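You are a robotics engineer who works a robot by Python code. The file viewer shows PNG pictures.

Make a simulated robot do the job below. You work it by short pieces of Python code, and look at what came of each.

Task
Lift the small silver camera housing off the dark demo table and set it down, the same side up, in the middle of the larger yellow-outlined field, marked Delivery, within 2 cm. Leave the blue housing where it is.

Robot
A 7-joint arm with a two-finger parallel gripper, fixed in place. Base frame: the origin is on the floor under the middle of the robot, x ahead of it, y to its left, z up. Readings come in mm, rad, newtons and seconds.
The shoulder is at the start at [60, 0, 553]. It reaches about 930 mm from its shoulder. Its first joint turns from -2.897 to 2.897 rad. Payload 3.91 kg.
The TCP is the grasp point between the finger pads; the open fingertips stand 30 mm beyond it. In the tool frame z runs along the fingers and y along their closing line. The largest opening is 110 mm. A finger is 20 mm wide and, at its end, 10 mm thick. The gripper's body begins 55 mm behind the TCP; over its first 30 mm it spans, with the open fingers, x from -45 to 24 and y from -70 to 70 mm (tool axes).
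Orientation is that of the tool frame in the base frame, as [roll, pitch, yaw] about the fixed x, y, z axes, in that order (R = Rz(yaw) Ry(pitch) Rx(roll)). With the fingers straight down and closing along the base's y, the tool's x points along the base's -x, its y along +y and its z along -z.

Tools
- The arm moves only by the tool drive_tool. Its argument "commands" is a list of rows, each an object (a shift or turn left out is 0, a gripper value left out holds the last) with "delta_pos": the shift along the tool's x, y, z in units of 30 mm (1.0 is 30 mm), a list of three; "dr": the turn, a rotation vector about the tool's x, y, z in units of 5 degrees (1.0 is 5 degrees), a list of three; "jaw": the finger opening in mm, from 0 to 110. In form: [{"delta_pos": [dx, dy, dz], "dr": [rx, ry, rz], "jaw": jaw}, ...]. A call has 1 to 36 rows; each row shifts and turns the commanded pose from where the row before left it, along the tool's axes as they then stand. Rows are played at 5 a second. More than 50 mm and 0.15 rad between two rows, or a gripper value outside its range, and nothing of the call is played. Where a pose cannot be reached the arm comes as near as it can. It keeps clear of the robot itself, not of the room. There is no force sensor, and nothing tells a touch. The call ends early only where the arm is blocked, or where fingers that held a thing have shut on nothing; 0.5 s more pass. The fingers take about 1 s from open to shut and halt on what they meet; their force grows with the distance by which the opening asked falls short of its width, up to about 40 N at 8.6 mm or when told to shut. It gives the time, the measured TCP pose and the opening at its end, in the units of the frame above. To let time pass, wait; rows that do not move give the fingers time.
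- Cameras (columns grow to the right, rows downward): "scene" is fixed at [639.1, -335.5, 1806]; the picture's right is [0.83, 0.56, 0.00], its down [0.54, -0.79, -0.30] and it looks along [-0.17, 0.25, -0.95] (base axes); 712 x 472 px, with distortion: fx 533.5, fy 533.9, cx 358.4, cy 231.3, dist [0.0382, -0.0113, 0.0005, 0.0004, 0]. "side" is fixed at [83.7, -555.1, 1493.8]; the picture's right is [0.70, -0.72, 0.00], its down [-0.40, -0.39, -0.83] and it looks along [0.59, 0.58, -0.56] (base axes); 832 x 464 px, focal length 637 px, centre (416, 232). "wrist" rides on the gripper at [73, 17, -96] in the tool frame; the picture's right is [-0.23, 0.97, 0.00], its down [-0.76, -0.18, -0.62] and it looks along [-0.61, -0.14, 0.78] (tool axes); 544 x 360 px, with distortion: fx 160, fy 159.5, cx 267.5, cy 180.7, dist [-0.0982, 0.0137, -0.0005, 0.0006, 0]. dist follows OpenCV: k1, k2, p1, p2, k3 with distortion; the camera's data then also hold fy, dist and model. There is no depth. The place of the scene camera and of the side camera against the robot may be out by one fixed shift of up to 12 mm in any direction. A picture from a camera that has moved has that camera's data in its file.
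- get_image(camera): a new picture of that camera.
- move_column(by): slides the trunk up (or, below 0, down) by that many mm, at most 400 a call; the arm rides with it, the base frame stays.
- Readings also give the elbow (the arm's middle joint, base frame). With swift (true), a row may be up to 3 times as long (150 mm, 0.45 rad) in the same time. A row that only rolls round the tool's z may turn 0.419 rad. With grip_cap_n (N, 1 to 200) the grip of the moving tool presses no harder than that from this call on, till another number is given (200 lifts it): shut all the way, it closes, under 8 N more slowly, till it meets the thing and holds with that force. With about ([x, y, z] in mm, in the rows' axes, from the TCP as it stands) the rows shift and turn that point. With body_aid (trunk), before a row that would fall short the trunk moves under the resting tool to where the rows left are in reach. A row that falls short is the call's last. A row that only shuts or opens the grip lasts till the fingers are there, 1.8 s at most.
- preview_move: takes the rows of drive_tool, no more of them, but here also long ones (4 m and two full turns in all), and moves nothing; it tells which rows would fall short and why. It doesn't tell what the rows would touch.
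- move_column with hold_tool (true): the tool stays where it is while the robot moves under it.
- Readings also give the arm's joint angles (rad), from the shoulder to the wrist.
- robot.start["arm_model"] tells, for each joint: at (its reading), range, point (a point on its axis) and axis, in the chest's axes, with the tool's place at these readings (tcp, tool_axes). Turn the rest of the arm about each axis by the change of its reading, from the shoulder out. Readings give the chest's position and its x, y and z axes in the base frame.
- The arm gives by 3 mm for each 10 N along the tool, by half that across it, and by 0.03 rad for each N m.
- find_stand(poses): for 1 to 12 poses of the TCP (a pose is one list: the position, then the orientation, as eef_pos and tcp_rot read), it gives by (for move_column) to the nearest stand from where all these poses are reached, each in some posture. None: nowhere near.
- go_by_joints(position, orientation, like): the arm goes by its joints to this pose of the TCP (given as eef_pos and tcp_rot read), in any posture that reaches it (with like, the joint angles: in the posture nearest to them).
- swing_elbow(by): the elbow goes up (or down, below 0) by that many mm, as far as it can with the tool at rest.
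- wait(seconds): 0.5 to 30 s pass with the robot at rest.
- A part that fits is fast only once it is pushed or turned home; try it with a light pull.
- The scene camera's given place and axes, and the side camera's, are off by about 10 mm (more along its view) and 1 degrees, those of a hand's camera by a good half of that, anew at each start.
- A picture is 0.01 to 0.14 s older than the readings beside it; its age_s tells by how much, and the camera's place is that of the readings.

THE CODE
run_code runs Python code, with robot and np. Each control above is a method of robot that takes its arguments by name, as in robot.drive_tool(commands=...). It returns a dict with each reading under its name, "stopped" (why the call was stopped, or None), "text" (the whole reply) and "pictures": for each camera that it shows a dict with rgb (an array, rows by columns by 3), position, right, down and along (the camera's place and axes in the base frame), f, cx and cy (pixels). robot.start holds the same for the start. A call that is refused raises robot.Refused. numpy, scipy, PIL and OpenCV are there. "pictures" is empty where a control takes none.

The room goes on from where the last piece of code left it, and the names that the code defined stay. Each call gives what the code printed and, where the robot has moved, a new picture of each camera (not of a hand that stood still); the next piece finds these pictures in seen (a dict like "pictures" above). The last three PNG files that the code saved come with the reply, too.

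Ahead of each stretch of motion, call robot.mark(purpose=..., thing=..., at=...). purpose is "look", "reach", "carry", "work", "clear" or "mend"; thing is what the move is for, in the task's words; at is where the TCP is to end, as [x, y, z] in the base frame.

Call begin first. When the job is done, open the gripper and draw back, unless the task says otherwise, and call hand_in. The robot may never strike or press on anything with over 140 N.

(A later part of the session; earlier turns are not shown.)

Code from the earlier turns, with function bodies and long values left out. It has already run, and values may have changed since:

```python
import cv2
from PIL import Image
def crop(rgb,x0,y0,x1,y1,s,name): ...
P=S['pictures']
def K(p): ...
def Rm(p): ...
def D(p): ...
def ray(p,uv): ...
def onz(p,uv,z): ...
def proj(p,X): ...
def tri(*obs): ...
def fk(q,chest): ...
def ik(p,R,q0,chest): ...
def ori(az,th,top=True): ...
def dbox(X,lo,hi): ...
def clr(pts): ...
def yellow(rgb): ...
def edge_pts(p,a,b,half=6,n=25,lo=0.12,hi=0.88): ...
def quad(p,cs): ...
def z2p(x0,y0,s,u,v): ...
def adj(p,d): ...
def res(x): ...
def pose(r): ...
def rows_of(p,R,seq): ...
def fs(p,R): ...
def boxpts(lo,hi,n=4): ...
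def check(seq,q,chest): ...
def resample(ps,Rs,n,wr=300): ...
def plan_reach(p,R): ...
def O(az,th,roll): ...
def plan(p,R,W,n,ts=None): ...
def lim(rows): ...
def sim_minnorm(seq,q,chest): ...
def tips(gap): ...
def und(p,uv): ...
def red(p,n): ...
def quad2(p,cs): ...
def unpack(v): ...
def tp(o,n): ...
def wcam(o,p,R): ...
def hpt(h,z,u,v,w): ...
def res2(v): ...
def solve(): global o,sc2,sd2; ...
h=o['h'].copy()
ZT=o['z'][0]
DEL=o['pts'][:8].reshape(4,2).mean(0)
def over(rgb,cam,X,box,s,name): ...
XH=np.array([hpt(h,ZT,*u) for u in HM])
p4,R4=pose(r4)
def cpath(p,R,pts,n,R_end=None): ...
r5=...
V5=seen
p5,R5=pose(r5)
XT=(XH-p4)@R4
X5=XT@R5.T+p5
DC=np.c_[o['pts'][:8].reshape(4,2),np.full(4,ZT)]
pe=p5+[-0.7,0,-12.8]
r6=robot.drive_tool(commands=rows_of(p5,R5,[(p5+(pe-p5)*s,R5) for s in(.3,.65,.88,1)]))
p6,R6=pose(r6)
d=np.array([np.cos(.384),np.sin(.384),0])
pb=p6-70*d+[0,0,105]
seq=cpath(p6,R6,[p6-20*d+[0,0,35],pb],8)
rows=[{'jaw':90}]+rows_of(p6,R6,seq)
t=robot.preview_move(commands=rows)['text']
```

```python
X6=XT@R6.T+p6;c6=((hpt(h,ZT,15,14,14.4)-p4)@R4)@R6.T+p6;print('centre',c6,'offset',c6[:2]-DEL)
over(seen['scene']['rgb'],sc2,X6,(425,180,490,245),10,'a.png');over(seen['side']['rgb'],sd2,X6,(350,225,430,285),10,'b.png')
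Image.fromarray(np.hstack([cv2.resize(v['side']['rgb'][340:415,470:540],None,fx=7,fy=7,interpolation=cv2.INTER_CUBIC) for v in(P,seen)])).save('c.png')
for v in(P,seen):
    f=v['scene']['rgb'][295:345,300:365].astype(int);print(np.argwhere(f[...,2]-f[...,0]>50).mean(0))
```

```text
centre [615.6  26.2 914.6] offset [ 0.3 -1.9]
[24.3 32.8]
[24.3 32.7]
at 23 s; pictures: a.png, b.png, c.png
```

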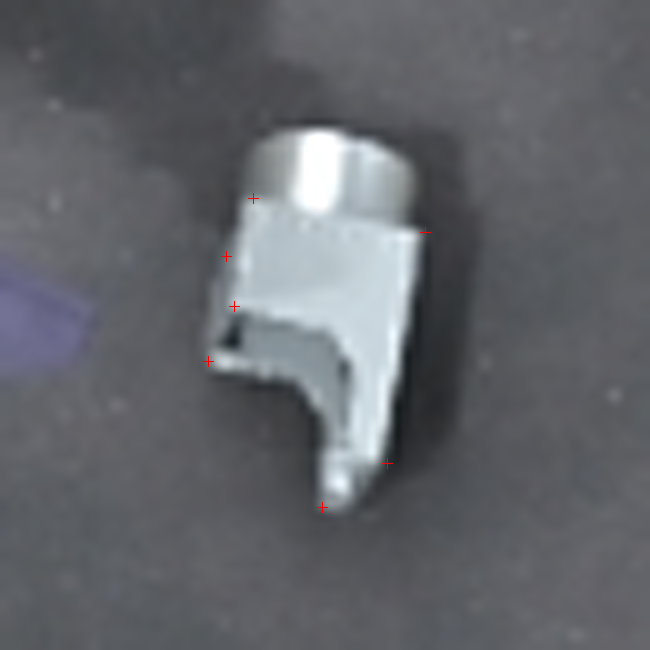

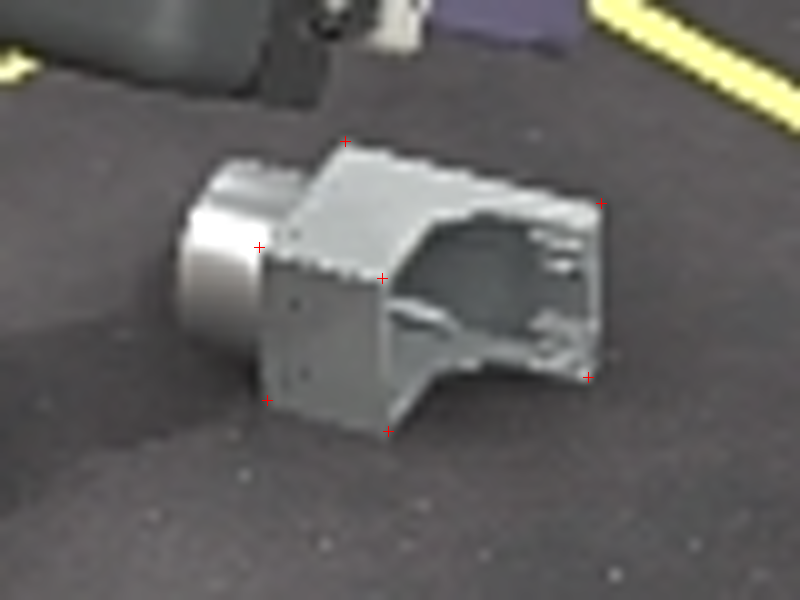

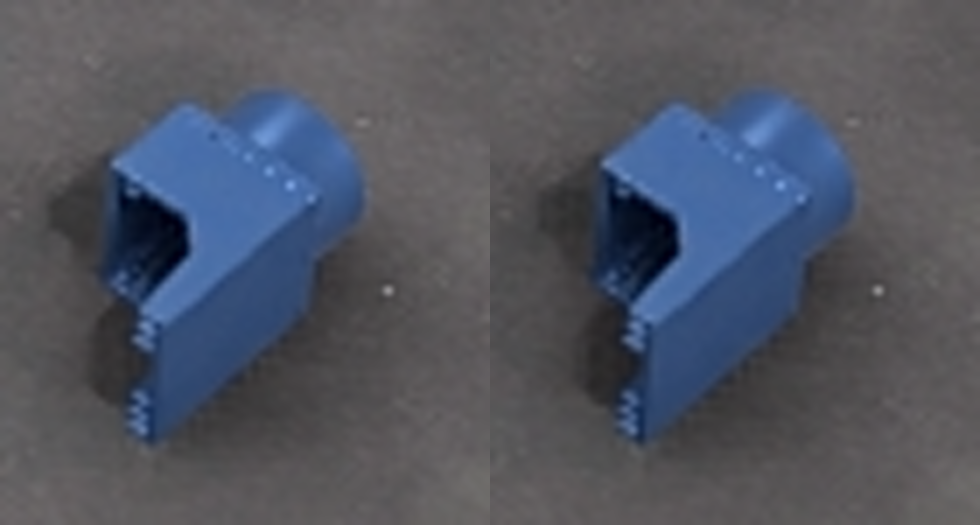

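Request:
hand_in()

```text
Handed in.
```

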